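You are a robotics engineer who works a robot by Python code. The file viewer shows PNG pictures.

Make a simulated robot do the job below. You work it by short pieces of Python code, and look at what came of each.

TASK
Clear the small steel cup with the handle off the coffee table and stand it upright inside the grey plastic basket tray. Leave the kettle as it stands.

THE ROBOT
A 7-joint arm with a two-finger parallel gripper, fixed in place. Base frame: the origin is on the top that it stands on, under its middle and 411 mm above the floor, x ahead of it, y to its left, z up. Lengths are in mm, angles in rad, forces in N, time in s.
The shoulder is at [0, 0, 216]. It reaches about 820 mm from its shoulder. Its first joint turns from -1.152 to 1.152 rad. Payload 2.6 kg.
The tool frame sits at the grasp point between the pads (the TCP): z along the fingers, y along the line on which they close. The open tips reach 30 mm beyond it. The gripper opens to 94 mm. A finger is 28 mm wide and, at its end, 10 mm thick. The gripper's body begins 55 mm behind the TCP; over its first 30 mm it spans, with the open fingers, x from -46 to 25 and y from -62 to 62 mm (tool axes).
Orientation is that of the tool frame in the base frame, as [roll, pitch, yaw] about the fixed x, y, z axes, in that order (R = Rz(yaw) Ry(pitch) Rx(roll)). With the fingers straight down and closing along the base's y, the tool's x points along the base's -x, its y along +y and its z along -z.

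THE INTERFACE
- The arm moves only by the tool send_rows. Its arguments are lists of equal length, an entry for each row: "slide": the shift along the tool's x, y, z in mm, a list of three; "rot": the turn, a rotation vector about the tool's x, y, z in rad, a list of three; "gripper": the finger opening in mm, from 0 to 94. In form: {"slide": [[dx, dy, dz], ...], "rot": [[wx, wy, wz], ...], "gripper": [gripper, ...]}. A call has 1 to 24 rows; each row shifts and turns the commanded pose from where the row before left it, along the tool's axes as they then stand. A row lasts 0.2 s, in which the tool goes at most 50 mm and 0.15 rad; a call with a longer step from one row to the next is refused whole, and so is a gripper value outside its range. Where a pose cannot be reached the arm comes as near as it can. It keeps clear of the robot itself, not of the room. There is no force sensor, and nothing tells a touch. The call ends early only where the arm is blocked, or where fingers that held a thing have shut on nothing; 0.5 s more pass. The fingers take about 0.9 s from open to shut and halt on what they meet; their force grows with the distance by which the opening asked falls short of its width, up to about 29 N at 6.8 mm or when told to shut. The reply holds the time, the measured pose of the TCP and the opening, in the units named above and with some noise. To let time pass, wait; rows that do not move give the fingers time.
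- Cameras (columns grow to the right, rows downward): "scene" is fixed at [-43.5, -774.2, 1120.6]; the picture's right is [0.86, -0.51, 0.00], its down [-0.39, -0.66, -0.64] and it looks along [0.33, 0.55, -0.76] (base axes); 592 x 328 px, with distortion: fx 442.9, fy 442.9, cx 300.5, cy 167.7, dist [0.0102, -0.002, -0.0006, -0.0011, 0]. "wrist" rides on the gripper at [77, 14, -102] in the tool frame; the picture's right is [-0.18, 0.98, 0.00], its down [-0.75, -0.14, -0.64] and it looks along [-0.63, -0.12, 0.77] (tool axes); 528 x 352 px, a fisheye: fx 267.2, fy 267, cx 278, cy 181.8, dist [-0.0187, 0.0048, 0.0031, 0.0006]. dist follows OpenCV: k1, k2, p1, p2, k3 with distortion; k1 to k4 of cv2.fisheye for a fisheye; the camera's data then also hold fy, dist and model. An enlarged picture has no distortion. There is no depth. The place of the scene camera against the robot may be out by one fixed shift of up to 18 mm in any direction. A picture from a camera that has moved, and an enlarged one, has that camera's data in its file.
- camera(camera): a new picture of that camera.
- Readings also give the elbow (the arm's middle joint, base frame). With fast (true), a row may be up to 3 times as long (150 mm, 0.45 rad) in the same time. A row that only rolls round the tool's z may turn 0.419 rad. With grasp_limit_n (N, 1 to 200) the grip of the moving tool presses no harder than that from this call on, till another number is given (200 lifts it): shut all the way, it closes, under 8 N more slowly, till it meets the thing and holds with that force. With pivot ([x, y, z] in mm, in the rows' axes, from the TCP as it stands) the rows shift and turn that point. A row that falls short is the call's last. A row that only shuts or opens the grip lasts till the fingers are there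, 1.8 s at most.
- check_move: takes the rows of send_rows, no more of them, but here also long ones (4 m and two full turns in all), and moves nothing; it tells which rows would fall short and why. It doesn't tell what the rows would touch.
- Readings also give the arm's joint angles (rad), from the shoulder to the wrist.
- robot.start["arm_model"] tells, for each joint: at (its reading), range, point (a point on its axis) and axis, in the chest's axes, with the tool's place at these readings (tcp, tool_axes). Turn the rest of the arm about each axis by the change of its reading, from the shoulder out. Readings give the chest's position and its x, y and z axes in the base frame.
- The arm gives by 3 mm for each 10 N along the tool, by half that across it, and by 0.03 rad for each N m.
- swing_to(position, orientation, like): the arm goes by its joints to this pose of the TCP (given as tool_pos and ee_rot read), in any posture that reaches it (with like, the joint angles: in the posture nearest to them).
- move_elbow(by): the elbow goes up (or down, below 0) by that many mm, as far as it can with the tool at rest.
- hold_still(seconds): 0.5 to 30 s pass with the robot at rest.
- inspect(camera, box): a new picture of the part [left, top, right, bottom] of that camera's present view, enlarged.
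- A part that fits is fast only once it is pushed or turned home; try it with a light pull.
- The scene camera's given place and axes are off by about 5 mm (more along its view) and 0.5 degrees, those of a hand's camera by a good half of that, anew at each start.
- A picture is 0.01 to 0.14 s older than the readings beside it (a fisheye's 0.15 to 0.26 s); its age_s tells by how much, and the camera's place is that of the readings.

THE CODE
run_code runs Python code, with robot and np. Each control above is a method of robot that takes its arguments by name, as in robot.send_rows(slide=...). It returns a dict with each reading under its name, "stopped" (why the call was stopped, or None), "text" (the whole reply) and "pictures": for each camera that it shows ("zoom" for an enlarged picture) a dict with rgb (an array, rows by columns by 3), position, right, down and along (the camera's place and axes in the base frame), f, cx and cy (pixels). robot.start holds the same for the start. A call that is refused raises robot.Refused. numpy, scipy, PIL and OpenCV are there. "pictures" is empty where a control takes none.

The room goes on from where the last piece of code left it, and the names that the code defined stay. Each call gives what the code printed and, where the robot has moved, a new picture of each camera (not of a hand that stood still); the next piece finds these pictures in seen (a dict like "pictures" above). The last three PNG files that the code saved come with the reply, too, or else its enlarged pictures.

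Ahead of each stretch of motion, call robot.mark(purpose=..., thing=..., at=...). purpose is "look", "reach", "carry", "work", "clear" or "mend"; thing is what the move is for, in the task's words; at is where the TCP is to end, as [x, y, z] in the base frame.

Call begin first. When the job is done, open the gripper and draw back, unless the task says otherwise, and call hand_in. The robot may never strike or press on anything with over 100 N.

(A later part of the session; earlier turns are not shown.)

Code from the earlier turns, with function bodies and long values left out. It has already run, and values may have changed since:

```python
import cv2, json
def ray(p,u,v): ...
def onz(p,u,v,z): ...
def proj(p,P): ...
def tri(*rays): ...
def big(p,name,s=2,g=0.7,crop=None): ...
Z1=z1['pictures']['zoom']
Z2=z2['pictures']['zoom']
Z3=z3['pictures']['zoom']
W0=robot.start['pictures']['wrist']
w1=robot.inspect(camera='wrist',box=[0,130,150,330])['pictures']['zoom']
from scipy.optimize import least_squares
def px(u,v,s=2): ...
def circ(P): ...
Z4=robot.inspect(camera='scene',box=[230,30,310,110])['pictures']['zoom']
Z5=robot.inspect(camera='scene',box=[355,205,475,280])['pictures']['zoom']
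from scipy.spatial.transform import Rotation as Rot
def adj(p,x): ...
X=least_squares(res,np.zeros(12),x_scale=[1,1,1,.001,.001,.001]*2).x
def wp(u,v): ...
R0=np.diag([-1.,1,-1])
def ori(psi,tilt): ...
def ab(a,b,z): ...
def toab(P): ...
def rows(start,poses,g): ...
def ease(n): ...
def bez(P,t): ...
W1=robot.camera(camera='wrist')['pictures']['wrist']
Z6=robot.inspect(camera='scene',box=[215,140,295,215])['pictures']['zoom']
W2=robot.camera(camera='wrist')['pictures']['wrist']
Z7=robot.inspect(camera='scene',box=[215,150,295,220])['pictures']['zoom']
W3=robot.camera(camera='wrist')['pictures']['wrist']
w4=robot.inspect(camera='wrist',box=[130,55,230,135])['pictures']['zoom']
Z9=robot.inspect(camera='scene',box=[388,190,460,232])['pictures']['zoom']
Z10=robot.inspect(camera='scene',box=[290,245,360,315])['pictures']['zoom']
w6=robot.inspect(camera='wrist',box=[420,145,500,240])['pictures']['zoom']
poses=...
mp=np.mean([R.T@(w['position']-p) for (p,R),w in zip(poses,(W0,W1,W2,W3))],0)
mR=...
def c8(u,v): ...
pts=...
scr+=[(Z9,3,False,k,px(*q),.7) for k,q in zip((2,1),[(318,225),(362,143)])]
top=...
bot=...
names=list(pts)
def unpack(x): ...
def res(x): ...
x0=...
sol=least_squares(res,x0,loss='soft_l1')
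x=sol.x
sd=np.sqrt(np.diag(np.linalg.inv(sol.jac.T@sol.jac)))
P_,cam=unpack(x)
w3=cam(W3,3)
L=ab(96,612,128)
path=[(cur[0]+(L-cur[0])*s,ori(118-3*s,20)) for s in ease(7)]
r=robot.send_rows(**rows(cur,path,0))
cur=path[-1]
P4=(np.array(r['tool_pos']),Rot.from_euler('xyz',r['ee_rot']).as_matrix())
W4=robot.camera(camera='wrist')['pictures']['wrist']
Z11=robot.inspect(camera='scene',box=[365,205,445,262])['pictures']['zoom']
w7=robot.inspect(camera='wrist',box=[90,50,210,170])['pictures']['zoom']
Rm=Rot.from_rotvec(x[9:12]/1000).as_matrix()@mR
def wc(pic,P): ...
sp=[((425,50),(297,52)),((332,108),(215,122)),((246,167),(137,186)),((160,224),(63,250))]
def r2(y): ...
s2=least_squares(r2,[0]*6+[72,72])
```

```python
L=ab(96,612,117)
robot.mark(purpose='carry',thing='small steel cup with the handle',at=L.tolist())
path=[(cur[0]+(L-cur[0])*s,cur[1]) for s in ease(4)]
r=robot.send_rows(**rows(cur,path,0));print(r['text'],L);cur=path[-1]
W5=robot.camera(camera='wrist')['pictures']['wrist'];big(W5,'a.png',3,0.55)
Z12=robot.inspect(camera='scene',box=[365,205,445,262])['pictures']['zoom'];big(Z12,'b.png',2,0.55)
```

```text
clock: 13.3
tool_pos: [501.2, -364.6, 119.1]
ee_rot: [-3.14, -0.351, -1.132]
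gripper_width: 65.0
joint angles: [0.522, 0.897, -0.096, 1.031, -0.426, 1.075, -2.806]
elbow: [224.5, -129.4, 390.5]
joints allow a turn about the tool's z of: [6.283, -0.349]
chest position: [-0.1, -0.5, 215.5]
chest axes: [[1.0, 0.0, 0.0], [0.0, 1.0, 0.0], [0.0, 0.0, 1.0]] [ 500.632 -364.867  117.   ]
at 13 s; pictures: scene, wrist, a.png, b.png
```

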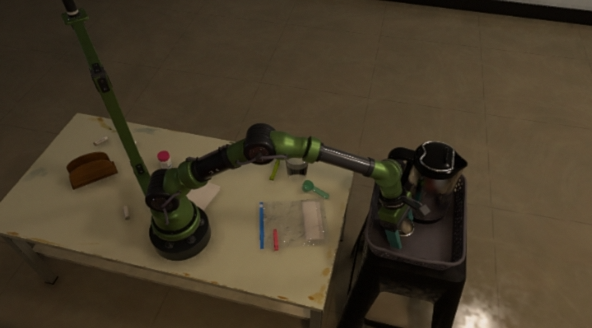

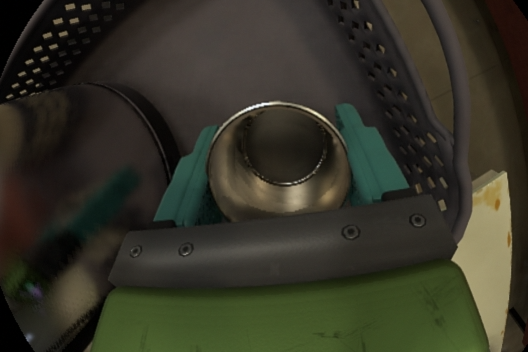

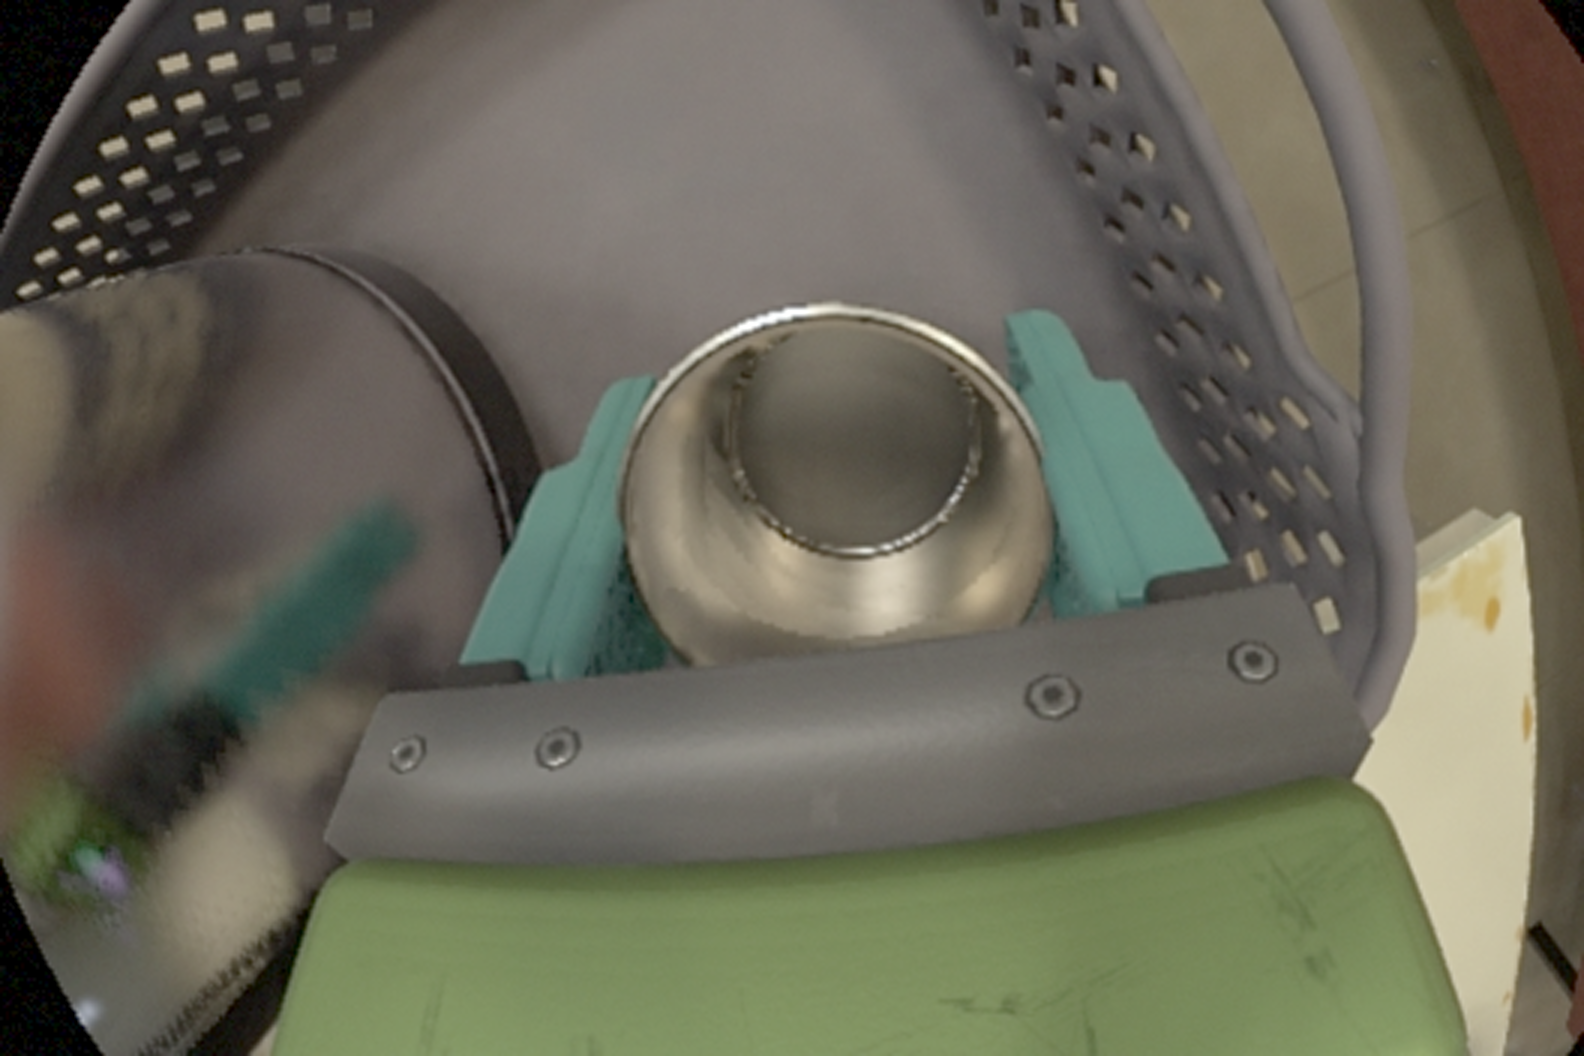

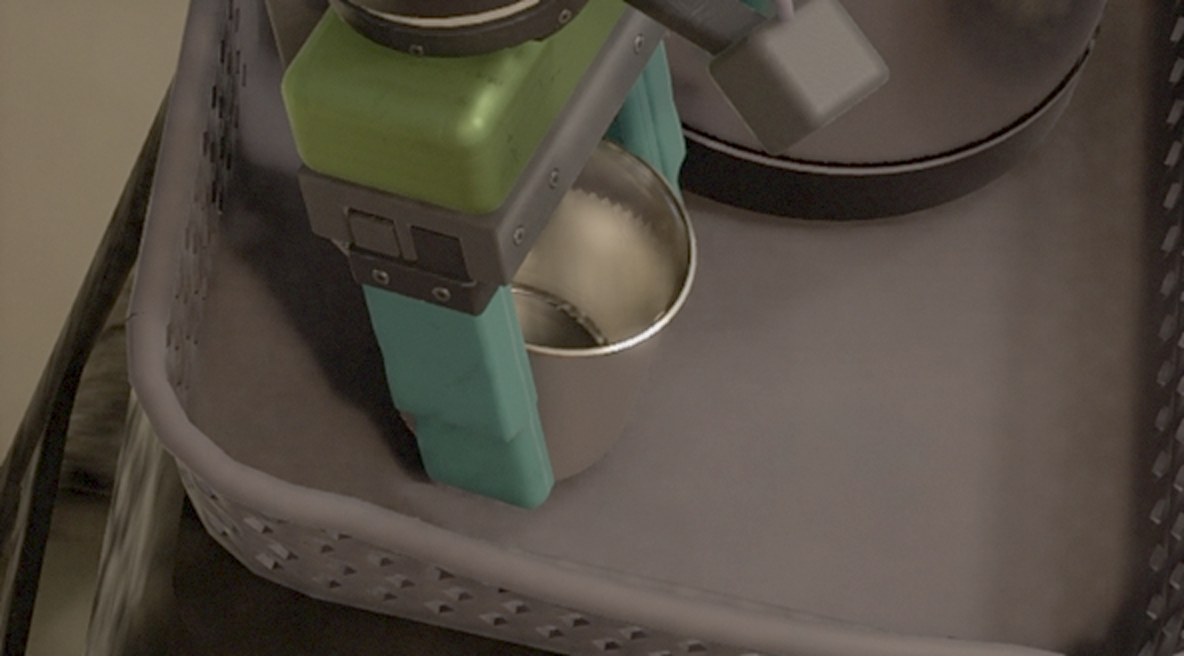

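```python
S=P4[0]+P4[1]@np.array([x[36],x[38],x[39]])
for dz in (8.4,9.5,11): print(dz,2*(proj(cam(Z12,None),S-[0,0,dz])-proj(cam(Z11,None),S)))
def shift(A,B,box):
    a=cv2.cvtColor(A['rgb'],cv2.COLOR_RGB2GRAY).astype(np.float32);b=cv2.cvtColor(B['rgb'],cv2.COLOR_RGB2GRAY).astype(np.float32)
    a=cv2.resize(a,None,fx=4,fy=4,interpolation=cv2.INTER_CUBIC);b=cv2.resize(b,None,fx=4,fy=4,interpolation=cv2.INTER_CUBIC)
    l,t,r_,b_=[4*v for v in box];m=cv2.matchTemplate(b,a[t:b_,l:r_],cv2.TM_CCOEFF_NORMED);_,v,_,loc=cv2.minMaxLoc(m);return (np.array(loc)-[l,t])/4,v
print(shift(Z11,Z12,[170,70,280,160]))
print('cup in hand',shift(W4,W5,[240,95,320,118]),shift(W4,W5,[245,160,325,190]))
print('cam z now',np.mean([robot.camera(camera='wrist')['pictures']['wrist']['position'] for _ in range(8)],0),'before',W4['position'],w7['position'],'aim',cur[0]+cur[1]@mp)
```

```text
8.4 [[-6.418 21.351]]
9.5 [[-7.253 24.128]]
11 [[-8.39  27.909]]
(array([-4.75, 10.75]), 0.9685584902763367)
cup in hand (array([0., 0.]), 0.9951978325843811) (array([0. , 0.5]), 0.9444351196289062)
cam z now [ 502.1 -404.7  240.5] before [ 503.6 -405.1  248.8] [ 503.6 -405.1  248.8] aim [ 503.494 -406.057  238.   ]
at 13 s; pictures: none, as the robot has not moved
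```

```python
E=ab(88,545,265)
robot.mark(purpose='clear',thing='small steel cup with the handle',at=E.tolist())
ss=ease(10)
path=[cur]+[(bez([cur[0],cur[0]+[0,0,115],E],s),ori(115-8*s*s,20)) for s in ss]
g=[81]+[81 if p[2]<185 else 94 for p,_ in path[1:]]
rw=rows(cur,path,g)
ck=robot.check_move(**rw)['text'];print(ck)
if 'every row is in reach' in ck:
    r=robot.send_rows(**rw);print(r['text']);cur=path[-1]
    Z13=robot.inspect(camera='scene',box=[365,205,445,262])['pictures']['zoom'];big(Z13,'a.png',2,0.55)
    Z14=robot.inspect(camera='scene',box=[340,125,500,285])['pictures']['zoom'];big(Z14,'b.png',2,0.6)
    Z15=robot.inspect(camera='scene',box=[200,130,360,260])['pictures']['zoom'];big(Z15,'c.png',2,0.7)
    print('kettle',shift(Z2,Z14,[300,35,392,110]),'tray',shift(Z2,Z14,[300,250,395,300]))
```

```text
every row is in reach
clock: 16.3
tool_pos: [447.9, -323.0, 265.6]
ee_rot: [3.141, -0.348, -1.271]
gripper_width: 93.8
joint angles: [0.447, 0.565, -0.161, 1.134, -0.546, 1.398, -2.801]
elbow: [167.3, -85.8, 463.0]
joints allow a turn about the tool's z of: [6.283, -0.175]
chest position: [-0.1, -0.5, 215.5]
chest axes: [[1.0, 0.0, 0.0], [0.0, 1.0, 0.0], [0.0, 0.0, 1.0]]
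kettle (array([0., 0.]), 0.9990232586860657) tray (array([0., 0.]), 0.9985408186912537)
at 16 s; pictures: scene, wrist, a.png, b.png, c.png
```

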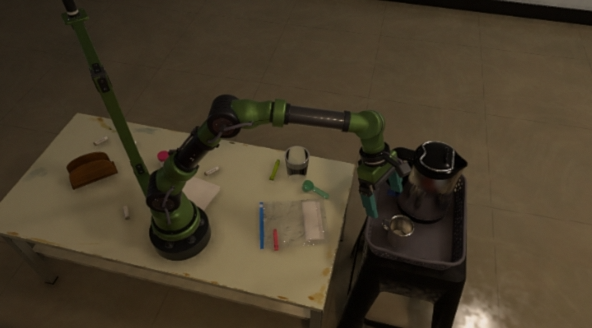

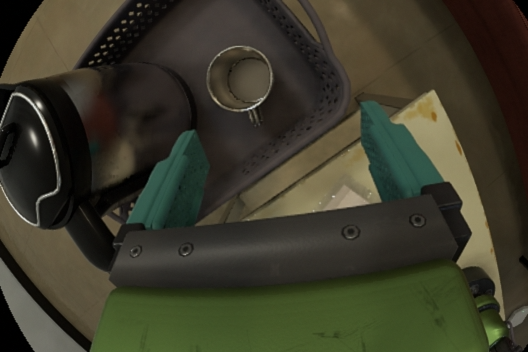

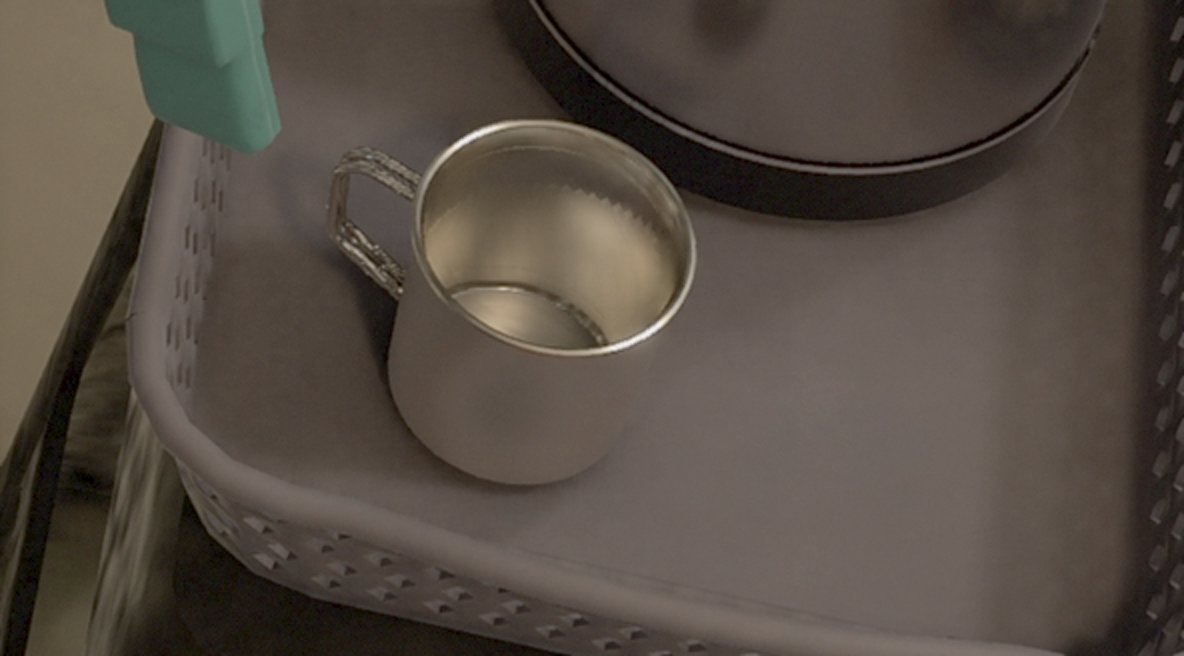

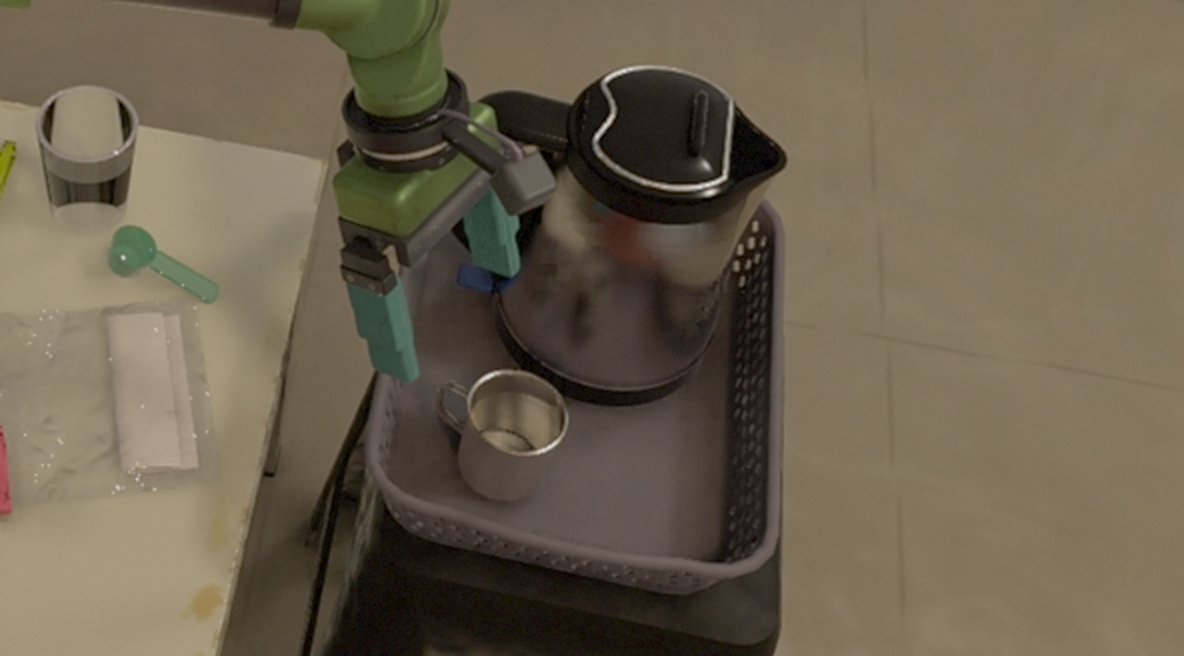

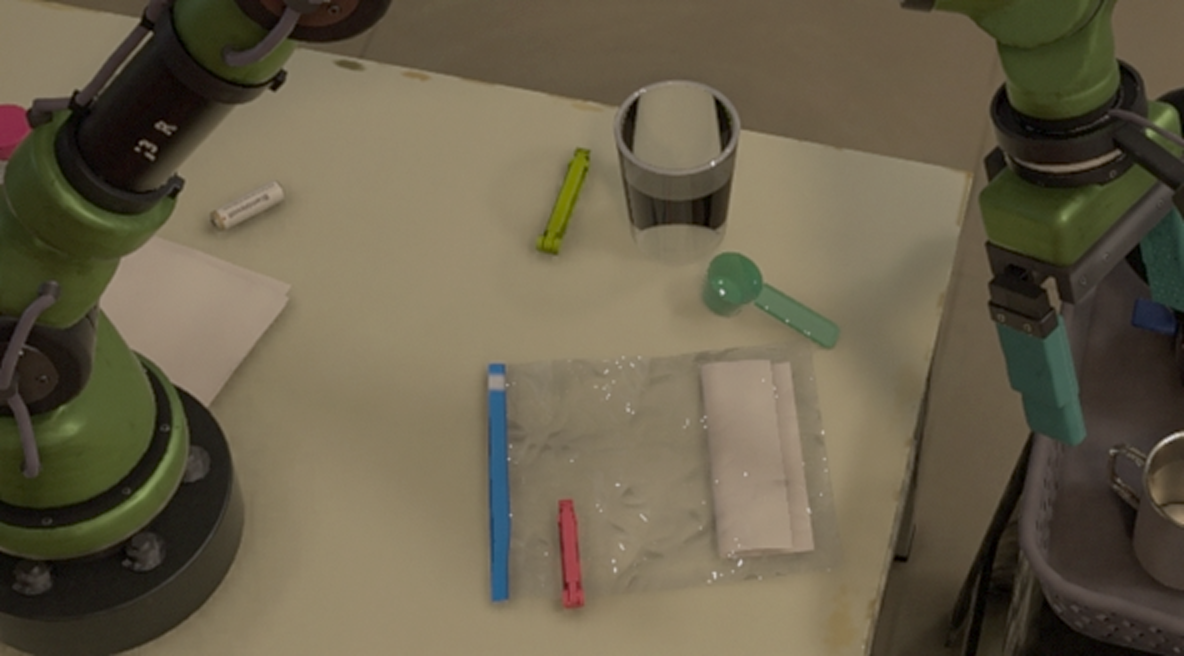

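Request:
hand_in()

```text
Handed in.
```

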